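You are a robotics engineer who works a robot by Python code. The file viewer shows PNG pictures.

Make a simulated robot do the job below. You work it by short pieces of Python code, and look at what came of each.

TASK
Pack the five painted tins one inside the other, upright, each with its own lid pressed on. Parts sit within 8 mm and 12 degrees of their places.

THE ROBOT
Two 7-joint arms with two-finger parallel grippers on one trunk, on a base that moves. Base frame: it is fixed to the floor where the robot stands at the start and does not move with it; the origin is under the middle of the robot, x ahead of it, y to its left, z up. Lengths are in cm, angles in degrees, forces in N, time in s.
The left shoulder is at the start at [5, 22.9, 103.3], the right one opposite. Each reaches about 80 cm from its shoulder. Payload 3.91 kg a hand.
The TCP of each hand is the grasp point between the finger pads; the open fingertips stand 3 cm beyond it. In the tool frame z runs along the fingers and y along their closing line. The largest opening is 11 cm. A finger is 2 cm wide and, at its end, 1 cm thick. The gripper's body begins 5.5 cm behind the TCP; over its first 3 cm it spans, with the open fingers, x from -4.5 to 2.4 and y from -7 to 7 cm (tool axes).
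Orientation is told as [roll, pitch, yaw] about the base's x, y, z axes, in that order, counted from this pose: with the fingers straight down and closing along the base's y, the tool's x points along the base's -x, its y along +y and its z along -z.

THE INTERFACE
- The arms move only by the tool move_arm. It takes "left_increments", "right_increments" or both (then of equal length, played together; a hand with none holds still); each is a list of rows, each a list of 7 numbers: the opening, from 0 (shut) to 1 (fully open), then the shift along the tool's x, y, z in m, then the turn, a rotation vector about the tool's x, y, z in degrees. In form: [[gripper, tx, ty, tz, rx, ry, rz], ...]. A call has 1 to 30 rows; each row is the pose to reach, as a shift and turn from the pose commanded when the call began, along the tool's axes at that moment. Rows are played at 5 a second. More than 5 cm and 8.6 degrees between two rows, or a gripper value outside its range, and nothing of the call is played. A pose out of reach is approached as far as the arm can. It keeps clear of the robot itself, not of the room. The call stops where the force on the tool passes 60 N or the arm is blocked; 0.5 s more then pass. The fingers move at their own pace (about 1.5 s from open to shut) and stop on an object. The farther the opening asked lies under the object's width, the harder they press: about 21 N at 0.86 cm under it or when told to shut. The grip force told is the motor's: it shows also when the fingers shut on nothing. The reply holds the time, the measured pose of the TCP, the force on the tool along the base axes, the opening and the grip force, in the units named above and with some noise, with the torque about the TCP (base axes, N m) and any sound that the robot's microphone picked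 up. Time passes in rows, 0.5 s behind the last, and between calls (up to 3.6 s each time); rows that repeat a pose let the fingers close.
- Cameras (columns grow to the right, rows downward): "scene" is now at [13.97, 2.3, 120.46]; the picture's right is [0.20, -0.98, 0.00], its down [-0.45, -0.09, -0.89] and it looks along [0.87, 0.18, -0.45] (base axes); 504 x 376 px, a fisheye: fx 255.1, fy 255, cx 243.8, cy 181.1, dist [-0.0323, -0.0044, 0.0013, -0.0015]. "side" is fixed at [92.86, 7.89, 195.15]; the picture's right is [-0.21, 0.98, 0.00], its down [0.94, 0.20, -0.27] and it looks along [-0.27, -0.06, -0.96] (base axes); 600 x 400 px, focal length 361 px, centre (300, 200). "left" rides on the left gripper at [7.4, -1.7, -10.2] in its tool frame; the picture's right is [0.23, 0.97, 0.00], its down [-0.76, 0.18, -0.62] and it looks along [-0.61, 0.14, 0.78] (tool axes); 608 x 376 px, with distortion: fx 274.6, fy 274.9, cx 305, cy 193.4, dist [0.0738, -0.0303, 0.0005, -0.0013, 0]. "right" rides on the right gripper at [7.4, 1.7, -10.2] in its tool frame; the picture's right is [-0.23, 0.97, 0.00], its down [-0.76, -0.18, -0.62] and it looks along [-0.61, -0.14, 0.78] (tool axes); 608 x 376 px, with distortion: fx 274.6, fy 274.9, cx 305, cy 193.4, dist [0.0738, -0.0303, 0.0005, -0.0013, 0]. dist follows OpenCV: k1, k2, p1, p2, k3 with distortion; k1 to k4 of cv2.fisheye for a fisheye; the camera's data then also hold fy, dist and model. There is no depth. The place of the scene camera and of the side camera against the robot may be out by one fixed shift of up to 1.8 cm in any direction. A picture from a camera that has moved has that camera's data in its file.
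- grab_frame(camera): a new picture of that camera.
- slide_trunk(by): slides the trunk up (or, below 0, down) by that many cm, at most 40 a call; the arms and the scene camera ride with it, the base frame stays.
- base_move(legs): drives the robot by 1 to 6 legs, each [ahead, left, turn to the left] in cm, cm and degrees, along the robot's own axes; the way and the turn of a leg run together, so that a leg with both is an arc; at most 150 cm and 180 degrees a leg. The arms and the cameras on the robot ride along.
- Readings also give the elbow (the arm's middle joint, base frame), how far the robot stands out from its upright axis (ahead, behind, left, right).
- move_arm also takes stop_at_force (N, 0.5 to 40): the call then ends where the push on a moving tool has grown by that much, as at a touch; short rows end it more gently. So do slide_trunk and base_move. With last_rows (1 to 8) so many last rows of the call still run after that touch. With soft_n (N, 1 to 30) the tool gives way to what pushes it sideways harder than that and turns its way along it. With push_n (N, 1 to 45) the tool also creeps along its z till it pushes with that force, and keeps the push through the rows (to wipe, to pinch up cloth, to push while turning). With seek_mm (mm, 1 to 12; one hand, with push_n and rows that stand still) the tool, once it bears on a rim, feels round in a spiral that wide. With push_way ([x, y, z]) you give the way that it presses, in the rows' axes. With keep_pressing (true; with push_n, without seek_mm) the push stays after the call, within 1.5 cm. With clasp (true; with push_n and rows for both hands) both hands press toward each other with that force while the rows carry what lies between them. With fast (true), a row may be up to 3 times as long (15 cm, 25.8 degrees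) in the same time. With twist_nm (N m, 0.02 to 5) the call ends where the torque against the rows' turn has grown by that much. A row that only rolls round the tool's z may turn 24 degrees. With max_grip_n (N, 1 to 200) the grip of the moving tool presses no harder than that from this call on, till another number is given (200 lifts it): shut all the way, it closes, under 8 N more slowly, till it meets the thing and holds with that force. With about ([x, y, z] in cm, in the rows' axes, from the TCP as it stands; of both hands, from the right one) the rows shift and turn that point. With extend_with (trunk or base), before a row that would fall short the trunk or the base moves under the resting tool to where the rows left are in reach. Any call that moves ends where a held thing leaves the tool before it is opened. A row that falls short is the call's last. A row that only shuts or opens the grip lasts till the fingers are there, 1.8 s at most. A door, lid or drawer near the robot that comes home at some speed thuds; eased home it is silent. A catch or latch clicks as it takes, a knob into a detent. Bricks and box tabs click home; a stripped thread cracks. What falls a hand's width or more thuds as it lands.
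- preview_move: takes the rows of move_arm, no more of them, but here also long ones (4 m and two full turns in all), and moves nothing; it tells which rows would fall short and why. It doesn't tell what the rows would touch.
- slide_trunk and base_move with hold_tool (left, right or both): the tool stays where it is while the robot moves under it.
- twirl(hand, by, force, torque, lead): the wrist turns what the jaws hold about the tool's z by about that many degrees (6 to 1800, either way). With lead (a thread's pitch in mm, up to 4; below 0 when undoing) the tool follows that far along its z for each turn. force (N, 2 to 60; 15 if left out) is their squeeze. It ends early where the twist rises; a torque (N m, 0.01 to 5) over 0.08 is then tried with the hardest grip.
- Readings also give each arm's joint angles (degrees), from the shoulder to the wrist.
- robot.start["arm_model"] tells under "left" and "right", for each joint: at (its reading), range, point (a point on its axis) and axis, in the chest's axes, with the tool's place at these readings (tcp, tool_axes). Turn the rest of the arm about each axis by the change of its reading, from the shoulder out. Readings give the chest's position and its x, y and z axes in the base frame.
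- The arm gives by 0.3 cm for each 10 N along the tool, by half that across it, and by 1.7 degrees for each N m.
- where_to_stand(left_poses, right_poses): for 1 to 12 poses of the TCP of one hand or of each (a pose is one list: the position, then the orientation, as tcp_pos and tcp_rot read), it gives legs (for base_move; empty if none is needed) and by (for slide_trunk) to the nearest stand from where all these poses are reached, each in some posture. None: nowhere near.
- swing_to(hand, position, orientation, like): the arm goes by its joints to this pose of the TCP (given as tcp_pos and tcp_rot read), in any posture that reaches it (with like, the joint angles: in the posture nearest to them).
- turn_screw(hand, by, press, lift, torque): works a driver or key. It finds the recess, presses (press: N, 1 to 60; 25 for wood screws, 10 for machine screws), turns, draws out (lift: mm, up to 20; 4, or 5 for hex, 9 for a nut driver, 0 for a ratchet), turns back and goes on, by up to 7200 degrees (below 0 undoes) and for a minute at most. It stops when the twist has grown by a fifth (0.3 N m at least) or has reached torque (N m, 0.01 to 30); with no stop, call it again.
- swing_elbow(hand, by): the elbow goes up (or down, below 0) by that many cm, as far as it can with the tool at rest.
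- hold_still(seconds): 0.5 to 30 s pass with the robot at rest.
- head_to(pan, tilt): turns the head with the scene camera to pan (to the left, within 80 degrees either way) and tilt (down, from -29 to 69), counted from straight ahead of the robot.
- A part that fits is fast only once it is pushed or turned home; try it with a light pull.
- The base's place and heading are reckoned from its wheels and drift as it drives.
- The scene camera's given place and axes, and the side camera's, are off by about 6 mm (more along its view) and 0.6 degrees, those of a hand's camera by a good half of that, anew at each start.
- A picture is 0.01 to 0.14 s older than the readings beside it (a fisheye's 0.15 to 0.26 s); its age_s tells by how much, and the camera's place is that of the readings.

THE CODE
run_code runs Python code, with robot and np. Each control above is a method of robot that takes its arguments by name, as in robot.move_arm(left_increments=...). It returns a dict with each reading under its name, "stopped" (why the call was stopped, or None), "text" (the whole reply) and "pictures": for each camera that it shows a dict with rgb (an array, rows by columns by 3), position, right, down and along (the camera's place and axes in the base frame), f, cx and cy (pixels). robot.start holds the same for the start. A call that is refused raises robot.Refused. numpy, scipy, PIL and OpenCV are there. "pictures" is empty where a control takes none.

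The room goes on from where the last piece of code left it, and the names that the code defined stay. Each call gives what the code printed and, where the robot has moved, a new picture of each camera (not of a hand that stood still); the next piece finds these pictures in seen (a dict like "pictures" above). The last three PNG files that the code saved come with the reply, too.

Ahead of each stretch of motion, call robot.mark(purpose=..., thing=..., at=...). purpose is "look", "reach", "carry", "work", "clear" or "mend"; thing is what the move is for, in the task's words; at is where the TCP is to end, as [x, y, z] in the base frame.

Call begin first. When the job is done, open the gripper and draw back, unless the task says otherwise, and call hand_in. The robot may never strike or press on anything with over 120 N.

Request:
begin()

```text
The code runs in /workdir/runs/start0.
time_s: 0.0
left_tcp_pos: [31.76, 15.46, 112.88]
left_tcp_rot: [0.0, 0.0, 0.1]
left_wrist_force: [0.0, -0.9, 0.4]
left_moment: [-0.01, 0.02, 0.0]
left_finger_gap: 11.01
left_grasp_force: 0.1
left_joint angles: [124.5, 39.9, -74.4, 106.3, -50.4, 115.2, -100.5]
left_elbow: [25.32, 41.01, 117.99]
right_tcp_pos: [32.71, -13.05, 119.19]
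right_tcp_rot: [0.2, 0.0, 0.0]
right_wrist_force: [0.1, 0.2, 0.0]
right_moment: [-0.01, -0.01, 0.01]
right_finger_gap: 10.99
right_grasp_force: 0.1
right_joint angles: [139.4, 32.0, -87.0, 90.8, -44.0, 115.2, -109.1]
right_elbow: [22.63, -37.56, 124.07]
trunk travel left (down, up): [-25.3, 25.0]
robot x, y, heading: [0.05, -0.07, 0.1]
stands out: [37.2, 29.5, 47.9, 43.9]
chest position: [-0.06, -0.13, 103.34]
chest axes: [[1.0, 0.0, 0.0], [0.0, 1.0, 0.0], [0.0, 0.0, 1.0]]
head pan, tilt: [11.8, 27.0]
at 0 s; pictures: scene, right, left, side
```

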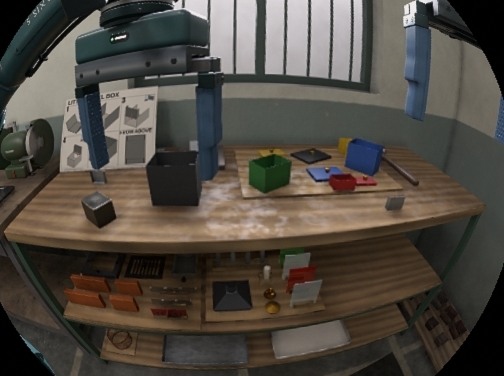

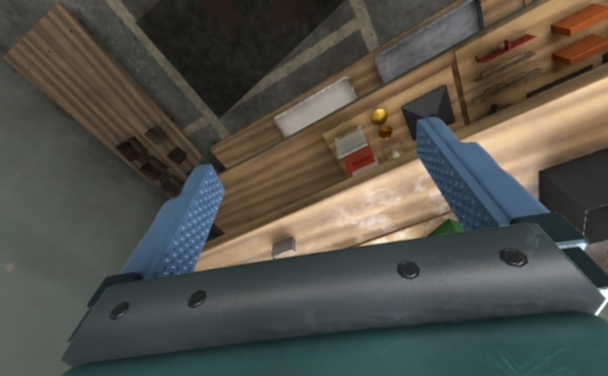

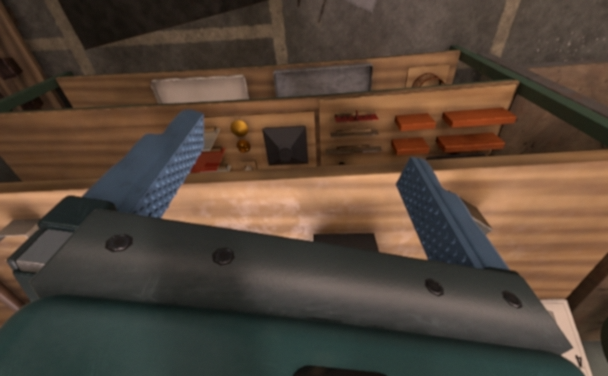

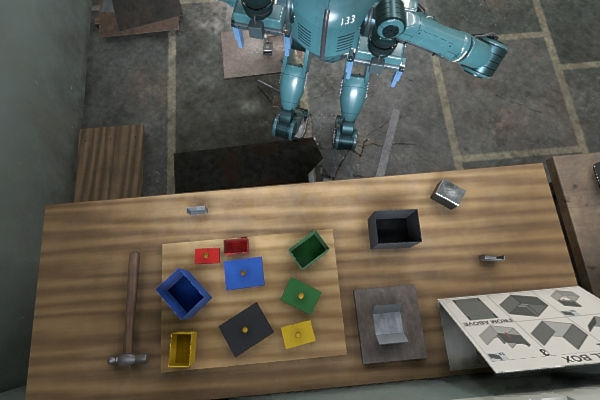

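```python
from PIL import Image
import cv2, json
print(robot.start.keys())
for k,v in robot.start['pictures'].items():
    print(k,{a:(b if a!='rgb' else b.shape) for a,b in v.items()})
print(robot.start['arm_model'])
print(robot.start['text'])
P=robot.start['pictures']
def crop(img,x0,y0,x1,y1,s,name):
    im=Image.fromarray(img[y0:y1,x0:x1]).resize(((x1-x0)*s,(y1-y0)*s),Image.BICUBIC); im.save(name)
crop(P['side']['rgb'],140,190,440,390,5,'a.png')
crop(P['scene']['rgb'],130,120,430,240,5,'b.png')
crop(P['scene']['rgb'],40,70,200,190,7,'c.png')
```

```text
dict_keys(['stopped', 'text', 'time_s', 'left_tcp_pos', 'left_tcp_rot', 'left_wrist_force', 'left_moment', 'left_finger_gap', 'left_grasp_force', 'left_joint angles', 'left_elbow', 'right_tcp_pos', 'right_tcp_rot', 'right_wrist_force', 'right_moment', 'right_finger_gap', 'right_grasp_force', 'right_joint angles', 'right_elbow', 'trunk travel left (down, up)', 'robot x, y, heading', 'stands out', 'chest position', 'chest axes', 'head pan, tilt', 'pictures', 'arm_model'])
scene {'position': array([ 13.97,   2.3 , 120.46]), 'right': array([ 0.2039, -0.979 ,  0.    ]), 'down': array([-0.445 , -0.0927, -0.8907]), 'along': array([ 0.872 ,  0.1816, -0.4546]), 'f': 255.1, 'cx': 243.8, 'cy': 181.1, 'fy': 255.0, 'dist': array([-0.0323, -0.0044,  0.0013, -0.0015]), 'model': 'fisheye', 'age_s': 0.188, 'rgb': (376, 504, 3)}
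right {'position': array([ 25.38, -11.14, 129.43]), 'right': array([0.2279, 0.9737, 0.0017]), 'down': array([ 0.7615, -0.1794,  0.6229]), 'along': array([ 0.6068, -0.1407, -0.7823]), 'f': 274.6, 'cx': 305.0, 'cy': 193.4, 'fy': 274.9, 'dist': array([ 0.0738, -0.0303,  0.0005, -0.0013,  0.    ]), 'model': 'radial', 'age_s': 0.03, 'rgb': (376, 608, 3)}
left {'position': array([ 24.38,  13.76, 122.91]), 'right': array([-0.2279,  0.9737, -0.0014]), 'down': array([0.7607, 0.179 , 0.6239]), 'along': array([ 0.6077,  0.1411, -0.7815]), 'f': 274.6, 'cx': 305.0, 'cy': 193.4, 'fy': 274.9, 'dist': array([ 0.0738, -0.0303,  0.0005, -0.0013,  0.    ]), 'model': 'radial', 'age_s': 0.035, 'rgb': (376, 608, 3)}
side {'position': array([ 92.86,   7.89, 195.15]), 'right': array([-0.2051,  0.9787,  0.    ]), 'down': array([ 0.9416,  0.1973, -0.273 ]), 'along': array([-0.2672, -0.056 , -0.962 ]), 'f': 360.9, 'cx': 300.0, 'cy': 200.0, 'age_s': 0.034, 'rgb': (400, 600, 3)}
{'left': {'at': [124.46, 39.88, -74.45, 106.3, -50.41, 115.16, -100.46], 'range': [[-66.0, 170.0], [-23.0, 147.0], [-147.0, 147.0], [2.0, 144.0], [-164.0, 164.0], [-115.0, 115.0], [-172.0, 172.0]], 'point': [[5.0, 16.46, 0.0], [5.0, 22.9, 0.0], [10.88, 28.86, 4.04], [25.33, 41.3, 14.6], [28.34, 33.57, 19.84], [31.71, 15.43, 28.53], [31.72, 15.42, 23.03]], 'axis': [[0.0, -1.0, 0.0], [-0.5658, 0.0, 0.8245], [-0.6328, -0.6411, -0.4342], [0.6869, -0.2058, -0.6971], [-0.1656, 0.8896, -0.4258], [0.9831, 0.1832, 0.0004], [-0.0006, 0.0006, 1.0]], 'slides': [False, False, False, False, False, False, False], 'tcp': [31.72, 15.41, 9.53], 'tool_axes': [[-1.0, -0.0016, -0.0006], [-0.0016, 1.0, -0.0006], [0.0006, -0.0006, -1.0]]}, 'right': {'at': [139.38, 32.02, -86.99, 90.83, -44.05, 115.16, -109.12], 'range': [[-66.0, 170.0], [-23.0, 147.0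], [-147.0, 147.0], [2.0, 144.0], [-164.0, 164.0], [-115.0, 115.0], [-172.0, 172.0]], 'point': [[5.0, -16.46, 0.0], [5.0, -22.9, 0.0], [10.13, -27.83, 5.99], [22.72, -37.64, 20.82], [26.68, -30.48, 26.22], [32.74, -13.05, 34.93], [32.74, -13.04, 29.43]], 'axis': [[0.0, -1.0, 0.0], [0.7591, 0.0, -0.651], [0.5519, -0.5302, 0.6436], [-0.7762, -0.0445, 0.629], [0.2969, 0.8542, 0.4268], [-0.9446, 0.3281, 0.0003], [0.0003, 0.0018, -1.0]], 'slides': [False, False, False, False, False, False, False], 'tcp': [32.74, -13.02, 15.93], 'tool_axes': [[-1.0, 0.0006, -0.0003], [0.0006, 1.0, 0.0018], [0.0003, 0.0018, -1.0]]}}
time_s: 0.0
left_tcp_pos: [31.76, 15.46, 112.88]
left_tcp_rot: [0.0, 0.0, 0.1]
left_wrist_force: [0.0, -0.9, 0.4]
left_moment: [-0.01, 0.02, 0.0]
left_finger_gap: 11.01
left_grasp_force: 0.1
left_joint angles: [124.5, 39.9, -74.4, 106.3, -50.4, 115.2, -100.5]
left_elbow: [25.32, 41.01, 117.99]
right_tcp_pos: [32.71, -13.05, 119.19]
right_tcp_rot: [0.2, 0.0, 0.0]
right_wrist_force: [0.1, 0.2, 0.0]
right_moment: [-0.01, -0.01, 0.01]
right_finger_gap: 10.99
right_grasp_force: 0.1
right_joint angles: [139.4, 32.0, -87.0, 90.8, -44.0, 115.2, -109.1]
right_elbow: [22.63, -37.56, 124.07]
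trunk travel left (down, up): [-25.3, 25.0]
robot x, y, heading: [0.05, -0.07, 0.1]
stands out: [37.2, 29.5, 47.9, 43.9]
chest position: [-0.06, -0.13, 103.34]
chest axes: [[1.0, 0.0, 0.0], [0.0, 1.0, 0.0], [0.0, 0.0, 1.0]]
head pan, tilt: [11.8, 27.0]
at 0 s; pictures: a.png, b.png, c.png
```

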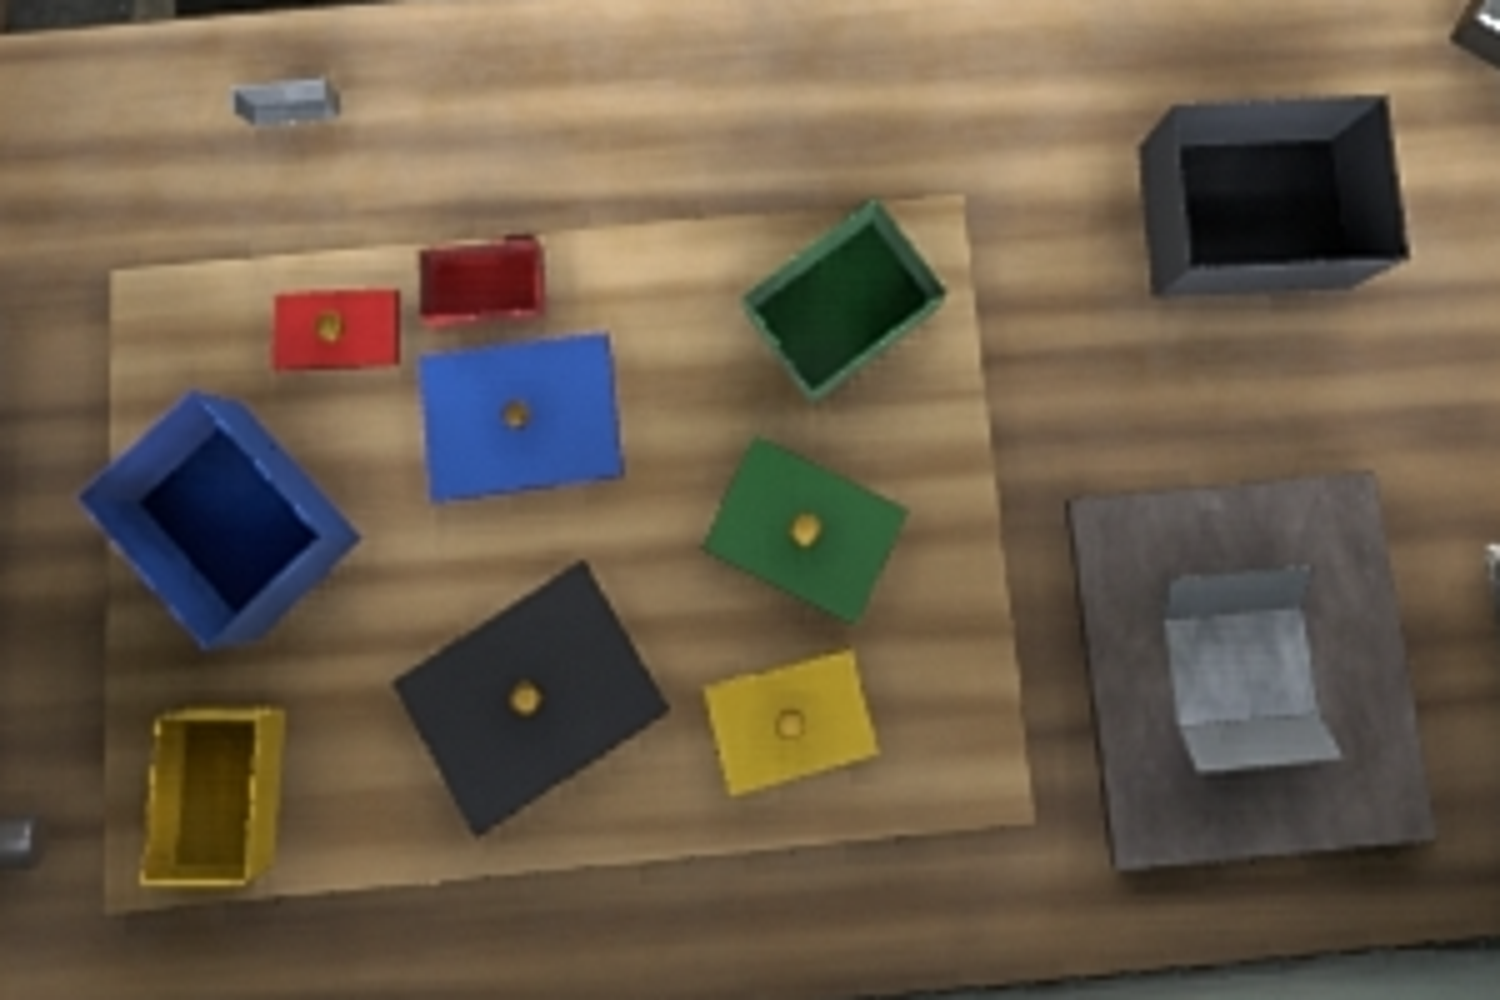

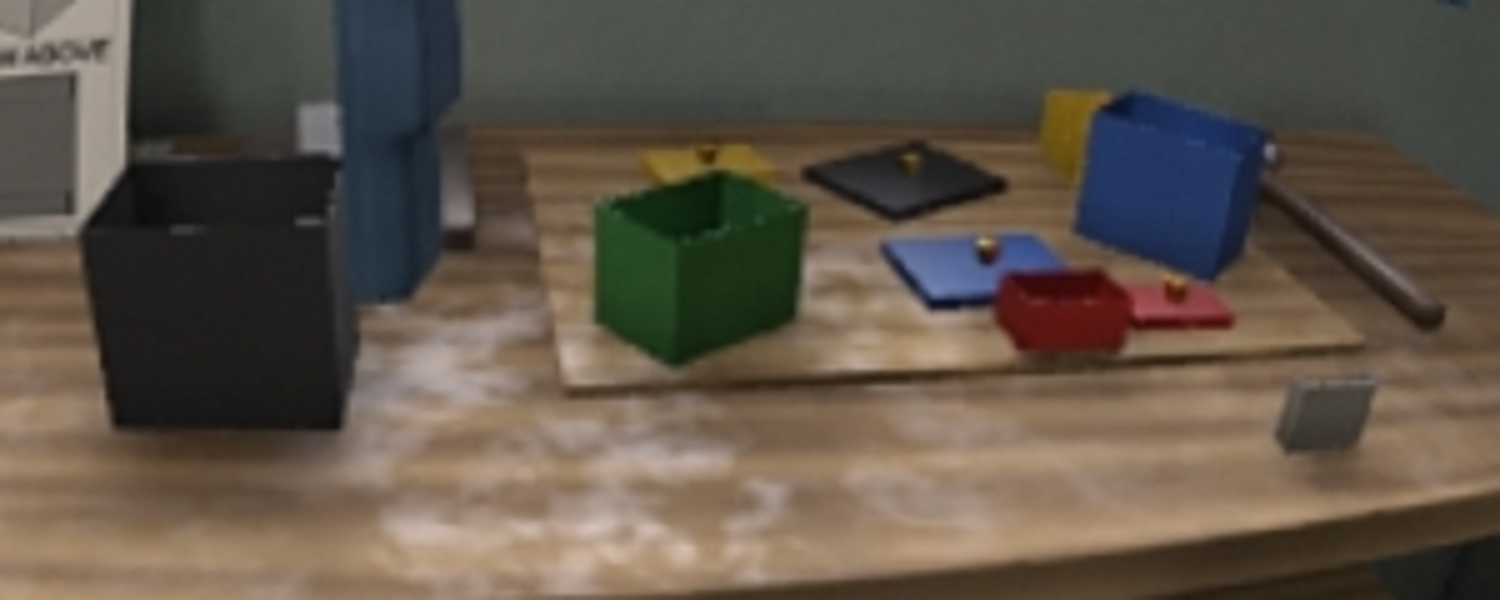

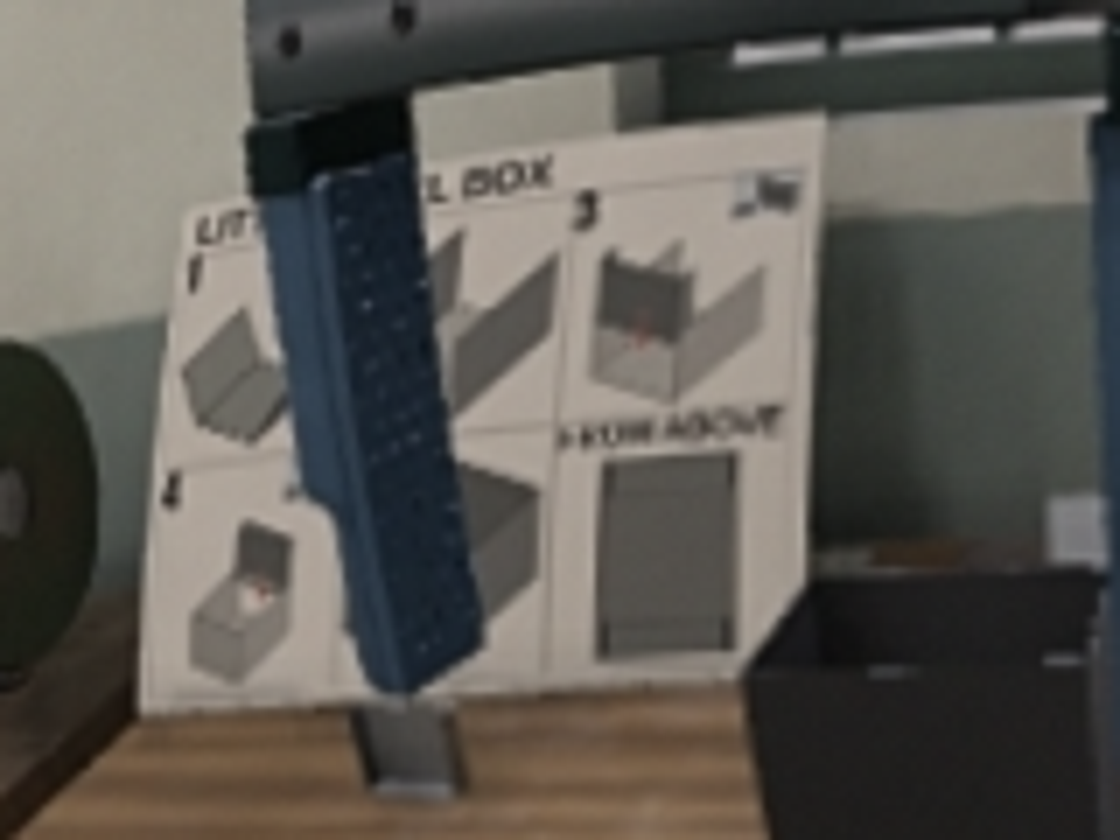

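```python
from scipy.spatial.transform import Rotation as Rot
from scipy.optimize import least_squares
def camR(c): return np.array([c['right'],c['down'],c['along']])
def proj(c,X):
    X=np.atleast_2d(np.array(X,float)); q=(X-c['position'])@camR(c).T
    x=q[:,0]/q[:,2]; y=q[:,1]/q[:,2]; fy=c.get('fy',c['f']); m=c.get('model')
    if m=='fisheye':
        r=np.hypot(q[:,0],q[:,1]); th=np.arctan2(r,q[:,2]); k=c['dist']
        td=th*(1+k[0]*th**2+k[1]*th**4+k[2]*th**6+k[3]*th**8)
        x=q[:,0]/np.maximum(r,1e-9)*td; y=q[:,1]/np.maximum(r,1e-9)*td
    elif m=='radial':
        k1,k2,p1,p2,k3=c['dist']; r2=x*x+y*y; s=1+k1*r2+k2*r2**2+k3*r2**3
        x,y=x*s+2*p1*x*y+p2*(r2+2*x*x), y*s+p1*(r2+2*y*y)+2*p2*x*y
    return np.stack([c['f']*x+c['cx'],fy*y+c['cy']],1)
def ray(c,uv):
    uv=np.atleast_2d(np.array(uv,float)); fy=c.get('fy',c['f']); m=c.get('model')
    K=np.array([[c['f'],0,c['cx']],[0,fy,c['cy']],[0,0,1]])
    if m=='fisheye': n=cv2.fisheye.undistortPoints(uv.reshape(-1,1,2),K,np.array(c['dist'])).reshape(-1,2)
    elif m=='radial': n=cv2.undistortPointsIter(uv.reshape(-1,1,2),K,np.array(c['dist']),None,None,(3,100,1e-9)).reshape(-1,2)
    else: n=(uv-[c['cx'],c['cy']])/[c['f'],fy]
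    d=np.c_[n,np.ones(len(n))]@camR(c); return d/np.linalg.norm(d,axis=1)[:,None]
def onz(c,uv,z):
    d=ray(c,uv); return c['position']+d*((z-c['position'][2])/d[:,2])[:,None]
def tri(obs):
    A=np.zeros((3,3));b=np.zeros(3)
    for c,uv in obs:
        d=ray(c,uv)[0]; M=np.eye(3)-np.outer(d,d); A+=M; b+=M@c['position']
    X=np.linalg.solve(A,b)
    return X,[np.round(proj(c,X)[0]-uv,1) for c,uv in obs]
def avg(cam,n=8):
    fs=[robot.grab_frame(camera=cam) for i in range(n)]
    c=dict(fs[-1]['pictures'][cam]); c['rgb']=np.mean([f['pictures'][cam]['rgb'].astype(float) for f in fs],0)
    c['t']=fs[-1].get('time_s')
    return c
S0=avg('side'); C0=avg('scene'); print(S0['t'],C0['t'],C0['position'])
def crop(c,x0,y0,x1,y1,s,name,gam=1.0,gain=1):
    img=c['rgb'] if isinstance(c,dict) else c
    a=np.clip(img[y0:y1,x0:x1].astype(np.float32)*gain/255,0,1)**gam
    a=cv2.resize(a,None,fx=s,fy=s,interpolation=cv2.INTER_CUBIC)
    a=np.clip(a*255,0,255).astype(np.uint8)
    if name: Image.fromarray(a).save(name)
    return a
np.set_printoptions(precision=2,suppress=True,linewidth=160)
sa=lambda u,v:np.array([140+u/5-.5,190+v/5-.5]); sb=lambda u,v:np.array([130+u/5-.5,120+v/5-.5])
pairs={'board fl':((964,196),(567,387)),'board fr':((112,271),(1362,342)),'board bl':((1034,822),(525,150)),
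'kblue':((515,413),(987,248)),'kred':((329,326),(1176,288)),'kblack':((525,698),(910,160)),'kyel':((790,722),(708,154)),
'blk top fl':((1388,97),(84,231)),'blk top bl':((1408,257),(131,162)),'blk bot fr':((1140,148),(340,428)),
'green top f':((875,200),(677,241)),'green top l':((944,293),(597,205)),'green top b':((814,399),(722,171)),'green top r':((744,302),(806,205)),
'blue top f':((197,392),(1236,160)),'blue top b':((205,648),(1137,93)),'blue top r':((80,497),(1273,133))}
for k,(a,b) in pairs.items(): print(k,*tri([(S0,sa(*a)),(C0,sb(*b))]))
crop(S0,150,225,290,375,8,'a.png',.7); crop(S0,270,195,430,355,8,'b.png',.7); crop(C0,240,130,410,205,9,'c.png',.7)
```

```text
None None [ 13.97   2.3  120.46]
board fl [69.58 13.6  86.86] [array([1.7, 0. ]), array([2. , 0.2])]
board fr [ 84.9  -35.85  86.6 ] [array([1.8, 1. ]), array([ 1.6, -0.2])]
board bl [103.58  23.95  86.97] [array([2.3, 0.1]), array([1.7, 0.2])]
kblue [88.06 -9.53 88.93] [array([2. , 0.6]), array([ 1.9, -0. ])]
kred [ 85.46 -21.65  88.67] [array([1.5, 0.7]), array([ 1.4, -0.1])]
kblack [103.01  -5.13  88.95] [array([2.1, 0.5]), array([ 1.6, -0. ])]
kyel [101.17   9.62  88.67] [array([2.5, 0.3]), array([1.9, 0.1])]
blk top fl [61.21 35.33 97.4 ] [array([ 2.1, -0.7]), array([2.4, 0.6])]
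blk top bl [69.96 37.56 97.49] [array([ 2.6, -0.7]), array([2.5, 0.6])]
blk bot fr [64.11 23.91 86.27] [array([ 2.3, -0.3]), array([2.8, 0.4])]
green top f [72.47  8.44 94.34] [array([2.1, 0.2]), array([2.4, 0.2])]
green top l [76.78 13.3  94.12] [array([2.4, 0.1]), array([2.4, 0.2])]
green top b [84.06  7.29 93.92] [array([2.1, 0.3]), array([2. , 0.1])]
green top r [79.66  2.26 94.01] [array([1.7, 0.3]), array([1.8, 0.1])]
blue top f [ 90.87 -25.79  95.72] [array([1.3, 0.6]), array([ 1.1, -0.1])]
blue top b [103.43 -21.46  95.84] [array([1.3, 0.5]), array([ 0.9, -0.1])]
blue top r [ 97.42 -30.43  95.89] [array([0.6, 0.3]), array([ 0.5, -0.1])]
at 0 s; pictures: a.png, b.png, c.png
```

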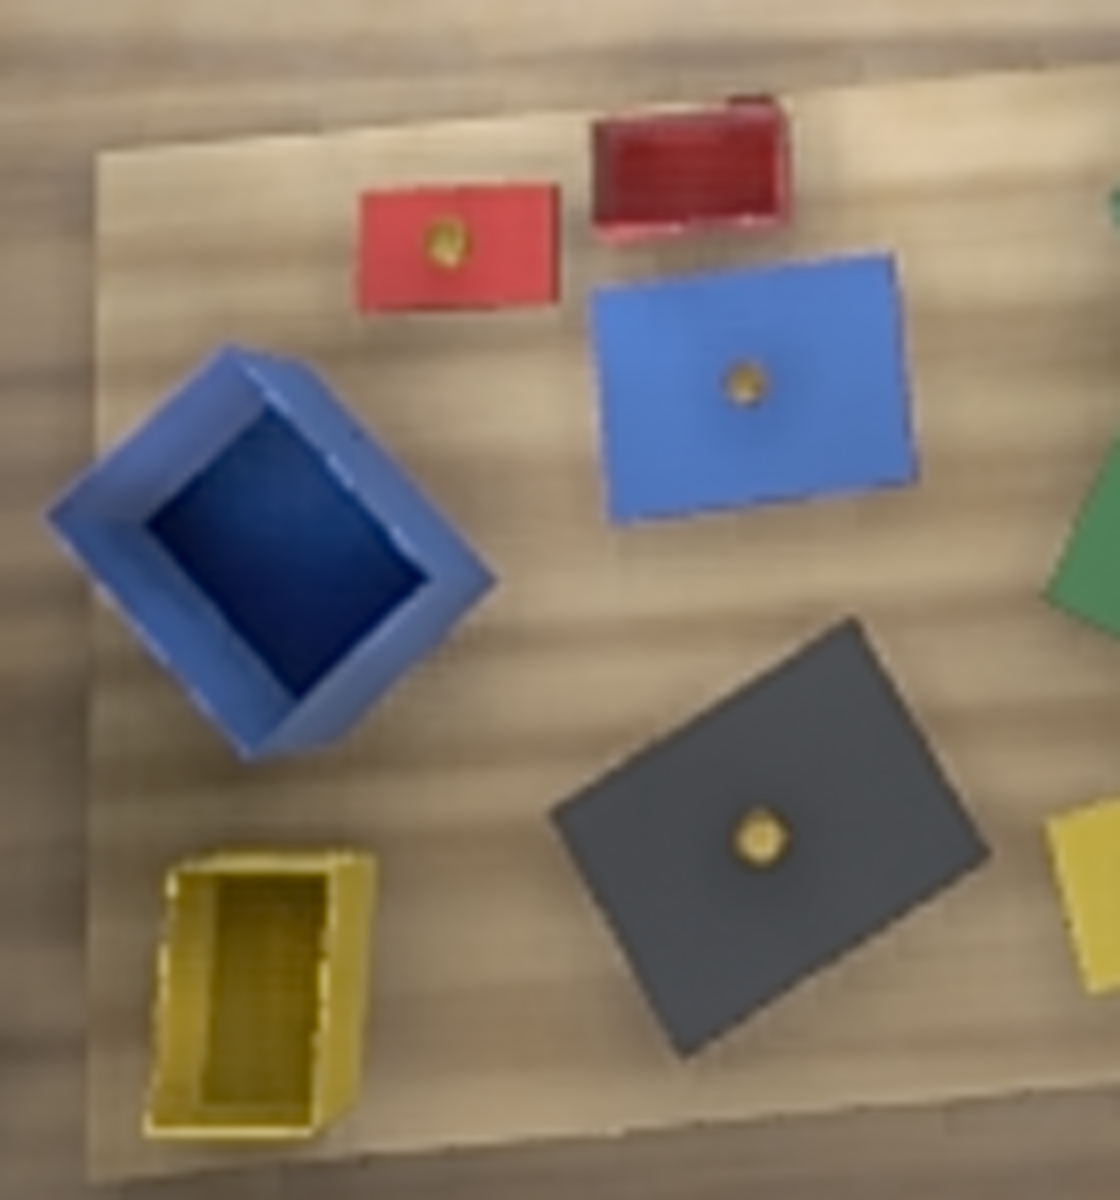

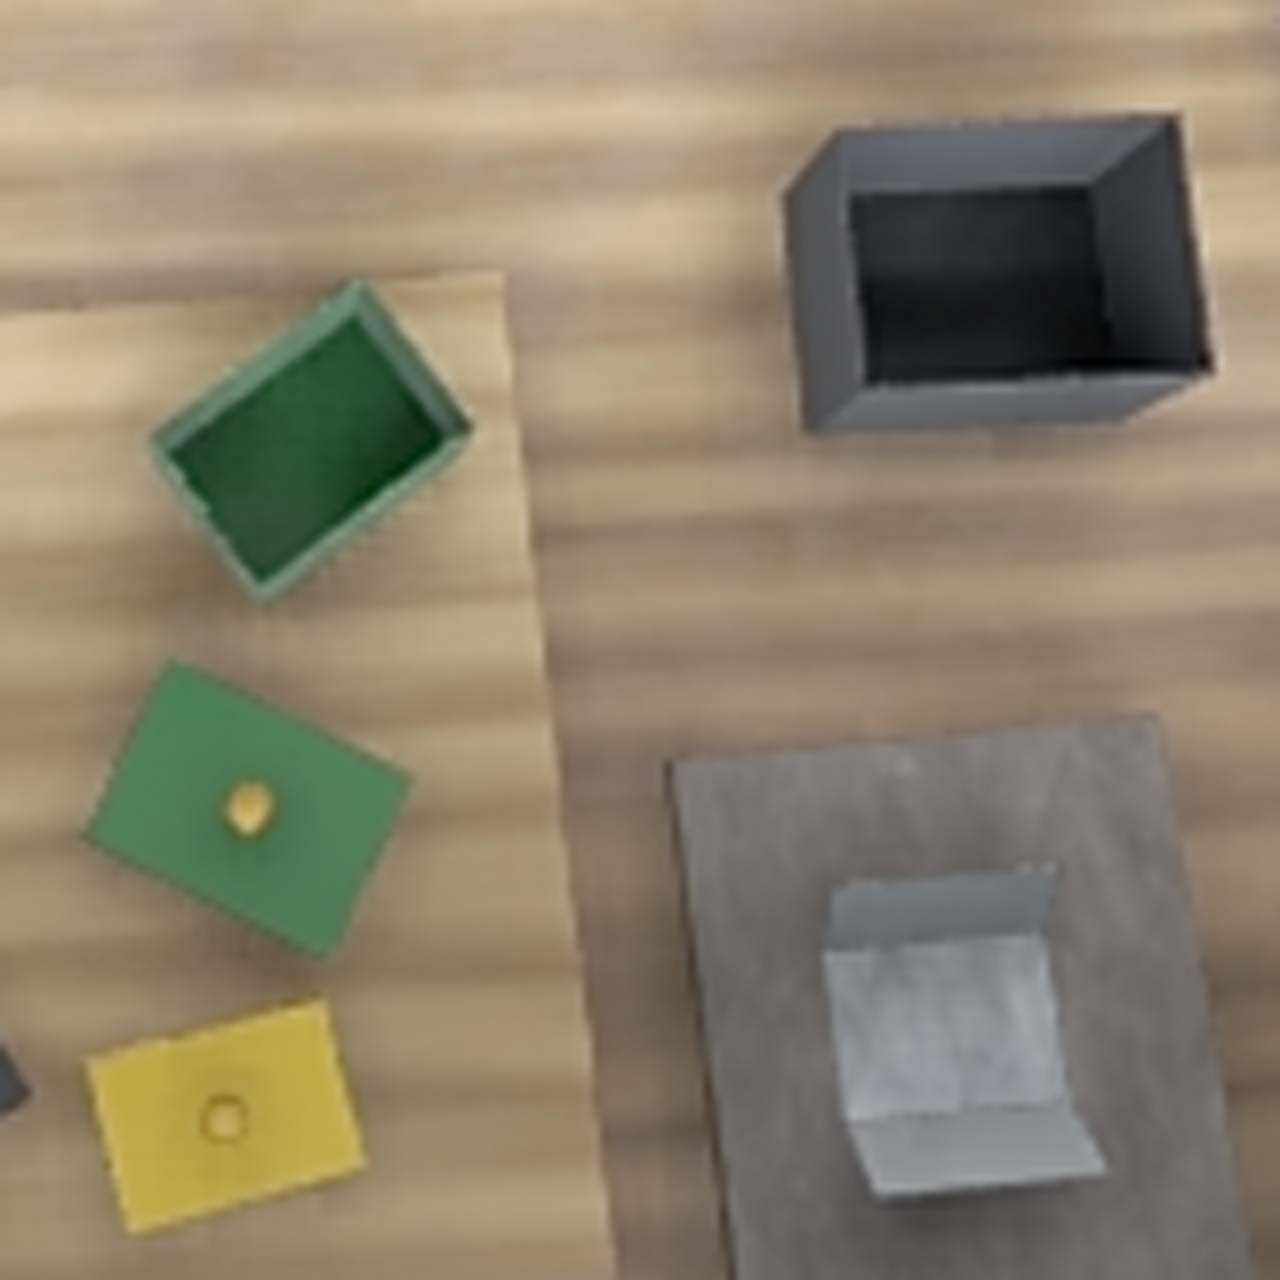

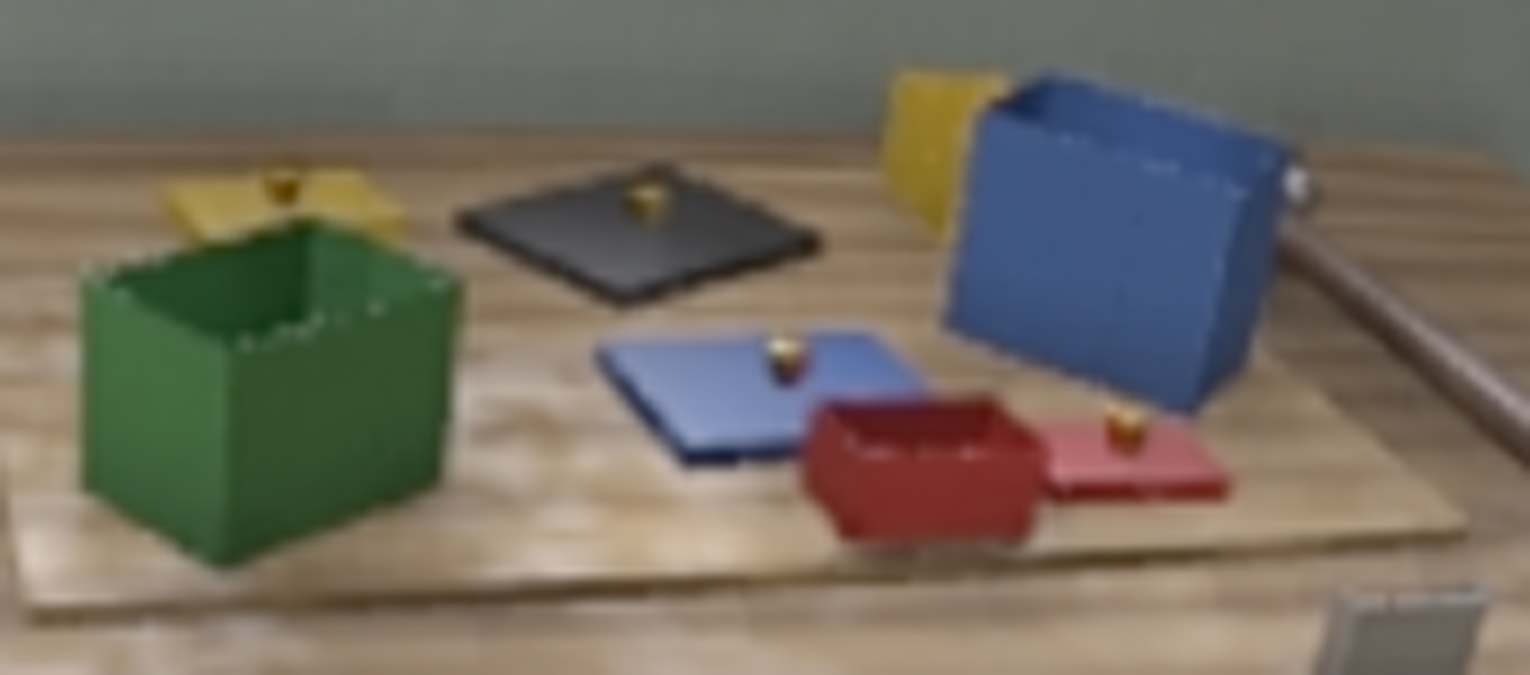

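```python
pa=lambda u,v:np.array([150+u/8-.5,225+v/8-.5]); pb=lambda u,v:np.array([270+u/8-.5,195+v/8-.5])
def rect(c,pts,z):
    X=onz(c,pts,z)[:,:2]; e=np.roll(X,-1,0)-X; a=(e[0]-e[2])/2; b=(e[1]-e[3])/2
    if np.linalg.norm(a)<np.linalg.norm(b): a,b=b,a
    return X.mean(0),round(np.linalg.norm(a),2),round(np.linalg.norm(b),2),round(np.degrees(np.arctan2(a[1],a[0]))%180,1),round((np.degrees(np.arctan2(b[1],b[0]))+90)%180,1)
R0={'Lred':([pa(361,190),pa(553,184),pa(553,305),pa(357,313)],87.6),
'Lblue':([pa(590,290),pa(893,253),pa(917,481),pa(610,523)],87.6),
'Lblack':([pa(549,815),pa(854,615),pa(992,853),pa(684,1061)],87.6),
'Lgreen':([pb(171,657),pb(414,777),pb(329,961),pb(83,834)],87.6),
'Lyellow':([pb(86,1062),pb(323,998),pb(368,1164),pb(130,1236)],87.6),
'red':([pa(590,120),pa(778,97),pa(785,210),pa(594,230)],90.3),
'yellow':([pa(170,872),pa(333,868),pa(317,1136),pa(145,1136)],92.2),
'green':([pb(359,280),pb(473,428),pb(263,601),pb(149,443)],94.1),
'blue':([pa(232,345),pa(430,578),pa(248,760),pa(46,515)],95.9),
'black':([pb(838,130),pb(1180,113),pb(1214,370),pb(863,386)],97.5)}
for k,(p,z) in R0.items(): print(k,rect(S0,p,z))
E=onz(S0,[(46,205),(544,163)],86.3); print(E); e=E[1]-E[0]; print(np.degrees(np.arctan2(e[1],e[0]))-90)
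n=np.array([e[1],-e[0],0]);n/=np.linalg.norm(n); print(n,E@n)
crop(S0,210,0,430,170,6,'a.png',.8)
crop(C0,0,190,504,376,3,'b.png',.7)
print(onz(S0,[(283,140),(345,150)],3))
```

```text
Lred (array([ 85.43, -22.02]), np.float64(7.18), np.float64(4.52), np.float64(103.9), np.float64(104.9))
Lblue (array([ 88.05, -10.01]), np.float64(11.2), np.float64(8.38), np.float64(109.1), np.float64(109.8))
Lblack (array([102.96,  -5.57]), np.float64(12.49), np.float64(9.53), np.float64(134.6), np.float64(134.4))
Lgreen (array([90.89,  7.66]), np.float64(9.8), np.float64(7.02), np.float64(75.8), np.float64(75.4))
Lyellow (array([101.26,   9.04]), np.float64(8.61), np.float64(5.82), np.float64(116.9), np.float64(117.5))
red (array([ 80.96, -13.87]), np.float64(6.92), np.float64(4.1), np.float64(108.4), np.float64(107.4))
yellow (array([111.22, -20.88]), np.float64(8.2), np.float64(5.55), np.float64(12.3), np.float64(12.5))
green (array([78.31,  7.25]), np.float64(9.45), np.float64(6.67), np.float64(140.4), np.float64(138.3))
blue (array([ 97.08, -24.07]), np.float64(10.66), np.float64(7.98), np.float64(55.5), np.float64(57.2))
black (array([67.38, 30.01]), np.float64(12.0), np.float64(9.01), np.float64(104.6), np.float64(104.1))
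[[ 80.48 -75.75  86.3 ]
 [ 34.31  76.12  86.3 ]]
16.91157800153499
[0.96 0.29 0.  ] [54.97 54.97]
[[  6.06 -20.39   3.  ]
 [  4.87  15.94   3.  ]]
at 0 s; pictures: a.png, b.png
```

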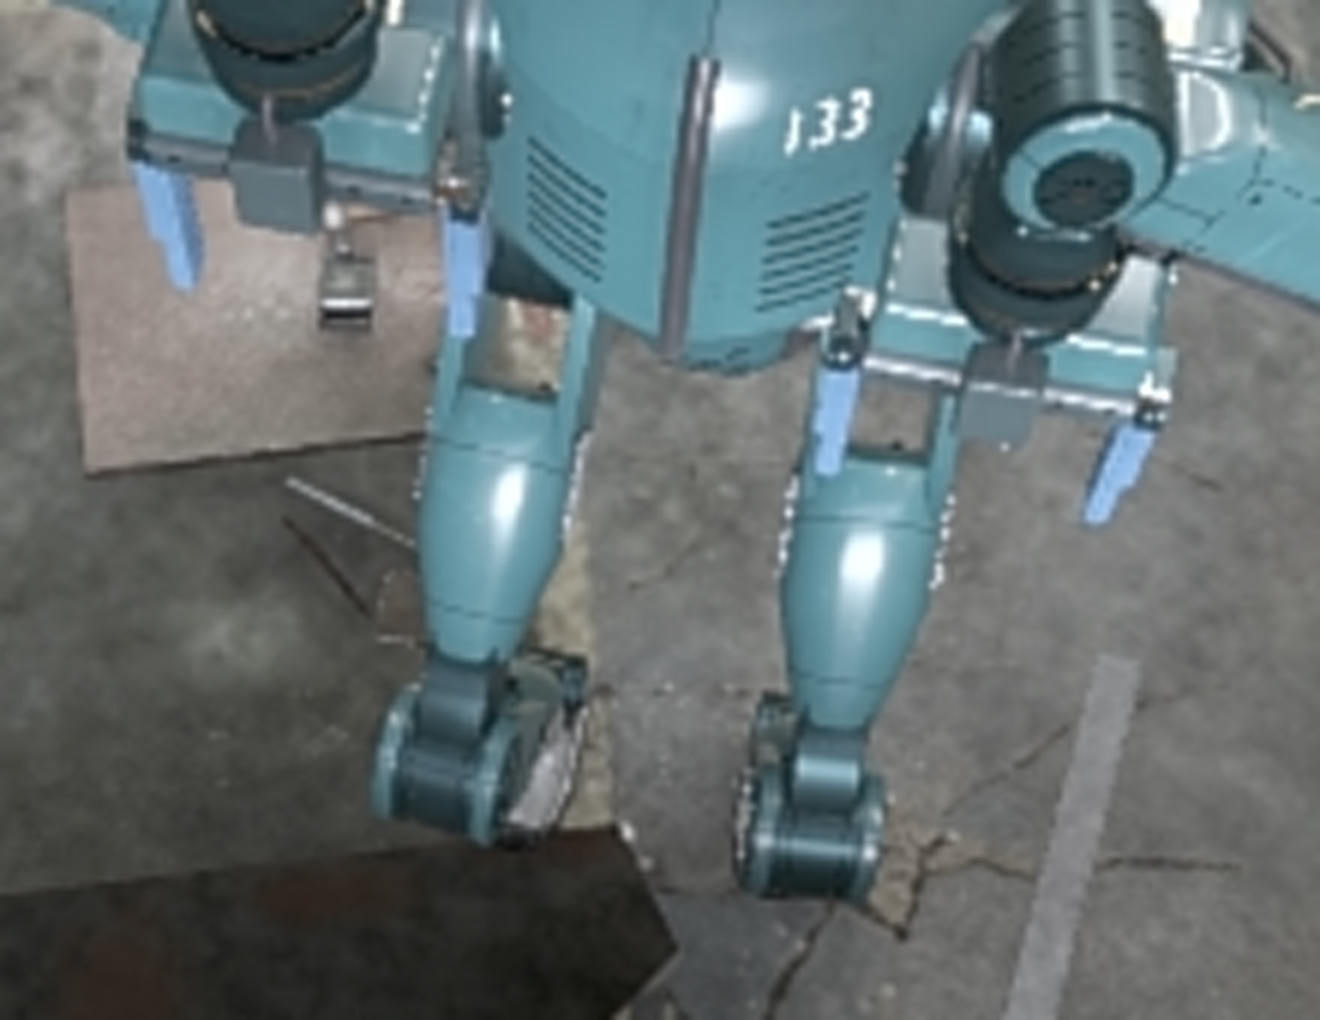

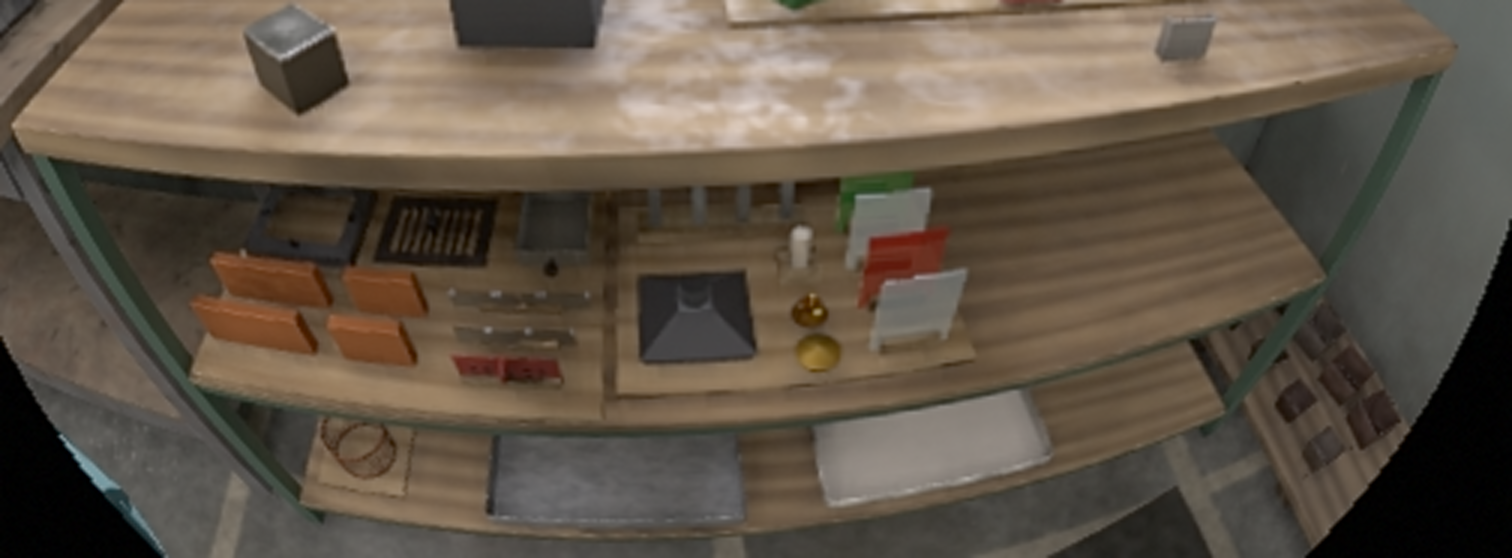

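```python
TH=np.radians(16.9); U=np.array([np.cos(TH),np.sin(TH),0]); V=np.array([-np.sin(TH),np.cos(TH),0])
def uv(X): X=np.array(X,float); return np.array([X[:2]@U[:2]-54.97,X[:2]@V[:2]])
for ps in ([[111.2,-20.9,95,0,0,12]],[[111.2,-20.9,95,0,0,12],[101.3,9,91,0,0,27],[67.4,30,110,0,0,15],[85.4,-22,91,0,0,15]]):
    r=robot.where_to_stand(right_poses=ps); print(r['text'] if isinstance(r,dict) else r)
for z in (30,40,50): print(z,onz(S0,[(283,140),(345,150),(283,128),(346,135)],z))
for z in (70,80,90,100): print(z,onz(S0,[(322,60),(327,10),(335,62)],z))
R0T=np.diag([-1.,1,-1])
def Rof(rpy): return Rot.from_euler('xyz',rpy,degrees=True).as_matrix()@R0T
def rpyof(R): return Rot.from_matrix(R@R0T.T).as_euler('xyz',degrees=True)
r=robot.preview_move(right_increments=[[1,-0.20,-0.1,0.2,0,0,0],[1,-0.28,-0.1,0.28,0,0,0],[1,-0.30,-0.1,0.28,0,0,0],[1,-0.32,-0.1,0.28,0,0,0],[1,-0.34,-0.1,0.28,0,0,0],[1,-0.40,-0.1,0.28,0,0,0]]); print(r['text'])
```

```text
legs: [[37.5, -45.0, 0.0], [0.0, 0.0, 90.0]]
by: 10.0
legs: None
by: None
30 [[ 18.25 -16.42  30.  ]
 [ 17.23  14.81  30.  ]
 [ 11.81 -17.85  30.  ]
 [  9.11  13.9   30.  ]]
40 [[ 22.77 -14.94  40.  ]
 [ 21.81  14.39  40.  ]
 [ 16.72 -16.29  40.  ]
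 [ 14.18  13.53  40.  ]]
50 [[ 27.29 -13.47  50.  ]
 [ 26.39  13.97  50.  ]
 [ 21.63 -14.74  50.  ]
 [ 19.25  13.17  50.  ]]
70 [[ -1.43  -2.76  70.  ]
 [-26.17  -5.36  70.  ]
 [ -1.58   2.56  70.  ]]
80 [[  6.11  -1.91  80.  ]
 [-16.66  -4.3   80.  ]
 [  5.97   2.99  80.  ]]
90 [[13.64 -1.06 90.  ]
 [-7.15 -3.24 90.  ]
 [13.52  3.41 90.  ]]
100 [[ 21.18  -0.21 100.  ]
 [  2.36  -2.19 100.  ]
 [ 21.06   3.84 100.  ]]
right hand would fall short: row 5, 6 (row 5: joint 7 at its end (1 is at the shoulder); short by 1.1 cm and 0.0 degrees; no clear posture reaches the last pose from here; it does with the base 20.0 cm ahead and 0.0 to the left; with extend_with the robot looks for a place from which the rows are in reach)
at 0 s; pictures: scene, side
```

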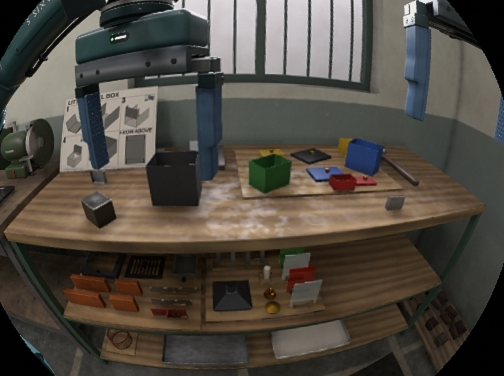

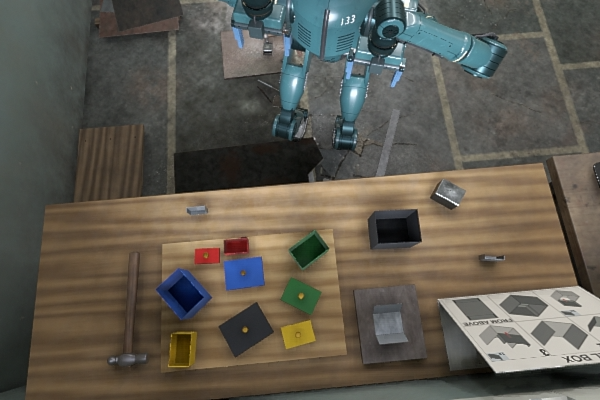

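```python
AM=robot.start['arm_model']
def rodr(a,t):
    K=np.array([[0,-a[2],a[1]],[a[2],0,-a[0]],[-a[1],a[0],0]]); return np.eye(3)+np.sin(t)*K+(1-np.cos(t))*K@K
def fk(q,h='right',jac=False):
    m=AM[h]; R=np.eye(3); t=np.zeros(3); pts=[]; axs=[]
    for i in range(7):
        a=np.array(m['axis'][i]); a=a/np.linalg.norm(a); p=np.array(m['point'][i])
        pts.append(R@p+t); axs.append(R@a)
        Ri=rodr(a,np.radians(q[i]-m['at'][i])); t=R@(p-Ri@p)+t; R=R@Ri
    return R@np.array(m['tcp'])+t, R@np.array(m['tool_axes']).T, np.array(pts), np.array(axs)
p,R,pts,axs=fk(np.zeros(7)); print(p,R,pts,axs,sep='\n')
p,R,pts,axs=fk(np.zeros(7),'left'); print(p,R,pts,axs,sep='\n')
```

```text
[  5.  -22.9 -80. ]
[[-1.  0.  0.]
 [ 0.  1. -0.]
 [-0. -0. -1.]]
[[  5.   -16.46   0.  ]
 [  5.   -22.9    0.  ]
 [  5.01 -22.9   -9.3 ]
 [  7.01 -22.89 -31.  ]
 [  5.   -22.89 -40.59]
 [  5.   -22.89 -61.  ]
 [  5.   -22.89 -66.5 ]]
[[ 0. -1.  0.]
 [-1.  0. -0.]
 [ 0. -0. -1.]
 [ 0. -1. -0.]
 [-0.  0. -1.]
 [-0. -1.  0.]
 [ 0. -0. -1.]]
[  4.97  22.88 -80.  ]
[[-1.  0. -0.]
 [ 0.  1. -0.]
 [ 0. -0. -1.]]
[[  5.    16.46   0.  ]
 [  5.    22.9    0.  ]
 [  5.    22.9   -9.3 ]
 [  7.    22.89 -31.  ]
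 [  5.    22.89 -40.61]
 [  4.99  22.89 -61.  ]
 [  4.98  22.89 -66.5 ]]
[[ 0. -1.  0.]
 [ 1.  0. -0.]
 [ 0.  0.  1.]
 [ 0. -1.  0.]
 [ 0.  0.  1.]
 [ 0. -1.  0.]
 [ 0.  0.  1.]]
at 0 s; pictures: none, as the robot has not moved
```

```python
RNG=np.array(AM['right']['range'])
def ik_all(p,R,n=72):
    # p,R in chest frame, right arm. returns (m,7) solutions, elbow pts
    S=np.array([5,-22.9,0]); W=p-19*R[:,2]; d=W-S; L=np.linalg.norm(d)
    a=np.hypot(31,2); b=np.hypot(30,2)
    c=(L*L-a*a-b*b)/(2*a*b)
    if c>1: return np.zeros((0,7)),np.zeros((0,3))
    q4=np.arccos(c)+np.arctan(2/31)+np.arctan(2/30)
    R4=rodr([0,-1,0],q4); w0=np.array([2,0,-31])+R4@np.array([-2,0,-30])
    A=Rot.align_vectors([d/L],[w0/np.linalg.norm(w0)])[0]
    Rs=Rot.from_rotvec(np.outer(np.linspace(0,2*np.pi,n,endpoint=False),d/L))*A
    e=-Rs.as_euler('YXZ',degrees=True); El=S+Rs.apply([2,0,-31])
    w=-((Rs*Rot.from_matrix(R4)).inv()*Rot.from_matrix(R@R0T.T)).as_euler('ZYZ',degrees=True)
    wr=lambda x:(x+180)%360-180
    e2=wr(np.c_[e[:,0]+180,180-e[:,1],e[:,2]+180]); w2=wr(np.c_[w[:,0]+180,-w[:,1],w[:,2]+180])
    Q=np.vstack([np.c_[E,np.full(n,np.degrees(q4)),Wv] for E in (e,e2) for Wv in (w,w2)])
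    return Q,np.vstack([El]*4)
def marg(Q): return np.minimum(Q-RNG[:,0],RNG[:,1]-Q).min(1)
Q,El=ik_all(np.array(AM['right']['tcp']),np.array(AM['right']['tool_axes']).T,360); print(Q[np.argmin(np.abs(Q-AM['right']['at']).sum(1))])
keys={'Lred':(20.4,-45.9),'red':(18.5,-36.8),'yel':(45.4,-52.3),'Lyel':(44.5,-20.8),'grn':(22.1,-15.8),'Lgrn':(34.2,-19.1),'blu':(30.9,-51.3),'Lblu':(26.4,-35.2),'blk':(18.2,9.1),'Lblk':(41.9,-35.3)}
zs={'Lred':(91,99),'red':(93,101),'yel':(93,104),'Lyel':(91,100),'grn':(95,108),'Lgrn':(91,101),'blu':(97,111),'Lblu':(91,103),'blk':(99,112),'Lblk':(91,104)}
def Rz(a): return rodr([0,0,1],np.radians(a))
def test(ur,vr,phi,zc):
    sh=np.array([ur,vr,0])+Rz(phi)@[5,-22.9,0]
    print('stand',ur,vr,phi,zc,'shoulder',sh[:2])
    for k,(u,v) in keys.items():
        row=[]
        for yaw in range(-120,181,30):
            m=99
            for z in zs[k]:
                p=Rz(-phi)@(np.array([u-ur,v-vr,z-zc])); Q,El=ik_all(p,Rof([0,0,yaw-phi]))
                ok=(Q[:,5]>0)&(El[:,2]+zc>104)&(Q[:,1]<82)
                m=min(m,marg(Q[ok]).max() if ok.any() else -99)
            row.append(int(m))
        print('%5s %4.1f'%(k,np.hypot(u-sh[0],v-sh[1])),row)
print(list(range(-120,181,30)))
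test(-31,-24,55,120); test(-29,-26,70,122); test(-30,-20,45,122)
```

```text
[ 139.02   32.01  -86.47   90.83  -44.24  115.39 -108.86]
[-120, -90, -60, -30, 0, 30, 60, 90, 120, 150, 180]
stand -31 -24 55 120 shoulder [ -9.37 -33.04]
 Lred 32.4 [20, 15, 18, 20, 20, 20, 20, 20, 20, 20, 20]
  red 28.1 [11, 11, 11, 11, 11, 11, 11, 11, 11, 11, 11]
  yel 58.1 [36, 36, 27, 10, 31, 36, 36, 36, 36, 36, 36]
 Lyel 55.2 [37, 37, 37, 31, 31, 36, 37, 37, 37, 37, 37]
  grn 35.9 [19, 19, 19, 19, 19, 19, 19, 9, 19, 19, 19]
 Lgrn 45.7 [26, 26, 26, 26, 26, 25, 23, 23, 26, 26, 26]
  blu 44.2 [40, 26, 11, 29, 40, 40, 40, 40, 40, 40, 40]
 Lblu 35.8 [28, 22, 19, 24, 28, 28, 28, 28, 28, 28, 28]
  blk 50.4 [29, 29, 29, 29, 29, 29, 23, -1, 19, 29, 29]
 Lblk 51.3 [39, 39, 26, 14, 30, 39, 39, 39, 39, 39, 39]
stand -29 -26 70 122 shoulder [ -5.77 -29.13]
 Lred 31.1 [18, 4, 18, 18, 18, 18, 18, 18, 18, 18, 18]
  red 25.5 [5, 5, 5, 5, 5, 5, 5, 5, 5, 5, 5]
  yel 56.2 [38, 34, 12, 13, 37, 38, 38, 38, 38, 38, 38]
 Lyel 51.0 [39, 39, 30, 21, 21, 39, 39, 39, 39, 39, 39]
  grn 30.9 [18, 18, 18, 15, 13, 18, 18, 18, 18, 18, 18]
 Lgrn 41.2 [33, 33, 25, 18, 29, 33, 33, 33, 33, 33, 33]
  blu 42.8 [34, 14, 13, 36, 37, 37, 37, 37, 37, 37, 37]
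 Lblu 32.7 [21, 17, 10, 21, 21, 21, 21, 21, 21, 21, 21]
  blk 45.1 [27, 27, 27, 27, 27, 27, 27, 6, 10, 27, 27]
 Lblk 48.1 [37, 33, 24, 12, 37, 37, 37, 37, 37, 37, 37]
stand -30 -20 45 122 shoulder [-10.27 -32.66]
 Lred 33.4 [23, 19, 17, 23, 23, 23, 23, 23, 23, 23, 23]
  red 29.1 [13, 13, 13, 13, 13, 13, 13, 13, 13, 13, 13]
  yel 59.0 [28, 28, 22, 18, 27, 28, 28, 28, 28, 28, 28]
 Lyel 56.0 [34, 34, 34, 34, 29, 31, 31, 34, 34, 34, 34]
  grn 36.5 [24, 24, 24, 24, 24, 24, 17, 3, 24, 24, 24]
 Lgrn 46.5 [32, 32, 32, 32, 32, 23, 17, 20, 32, 32, 32]
  blu 45.2 [41, 28, 13, 29, 41, 41, 41, 41, 41, 41, 41]
 Lblu 36.8 [26, 26, 17, 20, 26, 25, 25, 26, 26, 26, 26]
  blk 50.5 [31, 31, 31, 31, 31, 31, 23, 0, 20, 31, 31]
 Lblk 52.2 [38, 38, 24, 23, 28, 38, 38, 38, 38, 38, 38]
at 0 s; pictures: none, as the robot has not moved
```

```python
robot.mark(purpose="reach",thing="red lid",at=[32.7,-13.0,136.2])
r=robot.slide_trunk(by=17); print(r['text'])
S1=avg('side',4); C1=avg('scene',4)
crop(S1,210,0,430,170,6,'a.png',.8)
```

```text
time_s: 2.7
left_tcp_pos: [31.69, 15.38, 129.63]
left_tcp_rot: [-0.1, 0.0, 0.1]
left_wrist_force: [-0.4, 0.3, 0.2]
left_moment: [-0.02, 0.0, -0.06]
left_finger_gap: 11.01
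left_grasp_force: 0.1
left_joint angles: [124.3, 39.9, -74.3, 106.4, -50.5, 115.2, -100.4]
left_elbow: [25.19, 41.19, 134.77]
right_tcp_pos: [32.78, -13.0, 136.2]
right_tcp_rot: [0.2, 0.0, -0.1]
right_wrist_force: [-0.7, -0.3, -1.1]
right_moment: [0.01, 0.02, 0.01]
right_finger_gap: 10.99
right_grasp_force: 0.2
right_joint angles: [139.3, 32.1, -87.0, 91.0, -44.1, 115.1, -109.1]
right_elbow: [22.76, -37.87, 141.31]
trunk travel left (down, up): [-42.3, 8.0]
robot x, y, heading: [0.05, -0.07, 0.1]
stands out: [37.3, 29.5, 47.9, 43.9]
chest position: [-0.0, 0.11, 120.15]
chest axes: [[1.0, 0.0, -0.0002], [0.0, 1.0, 0.0], [0.0002, 0.0, 1.0]]
head pan, tilt: [11.8, 27.0]
at 3 s; pictures: scene, right, left, side, a.png
```

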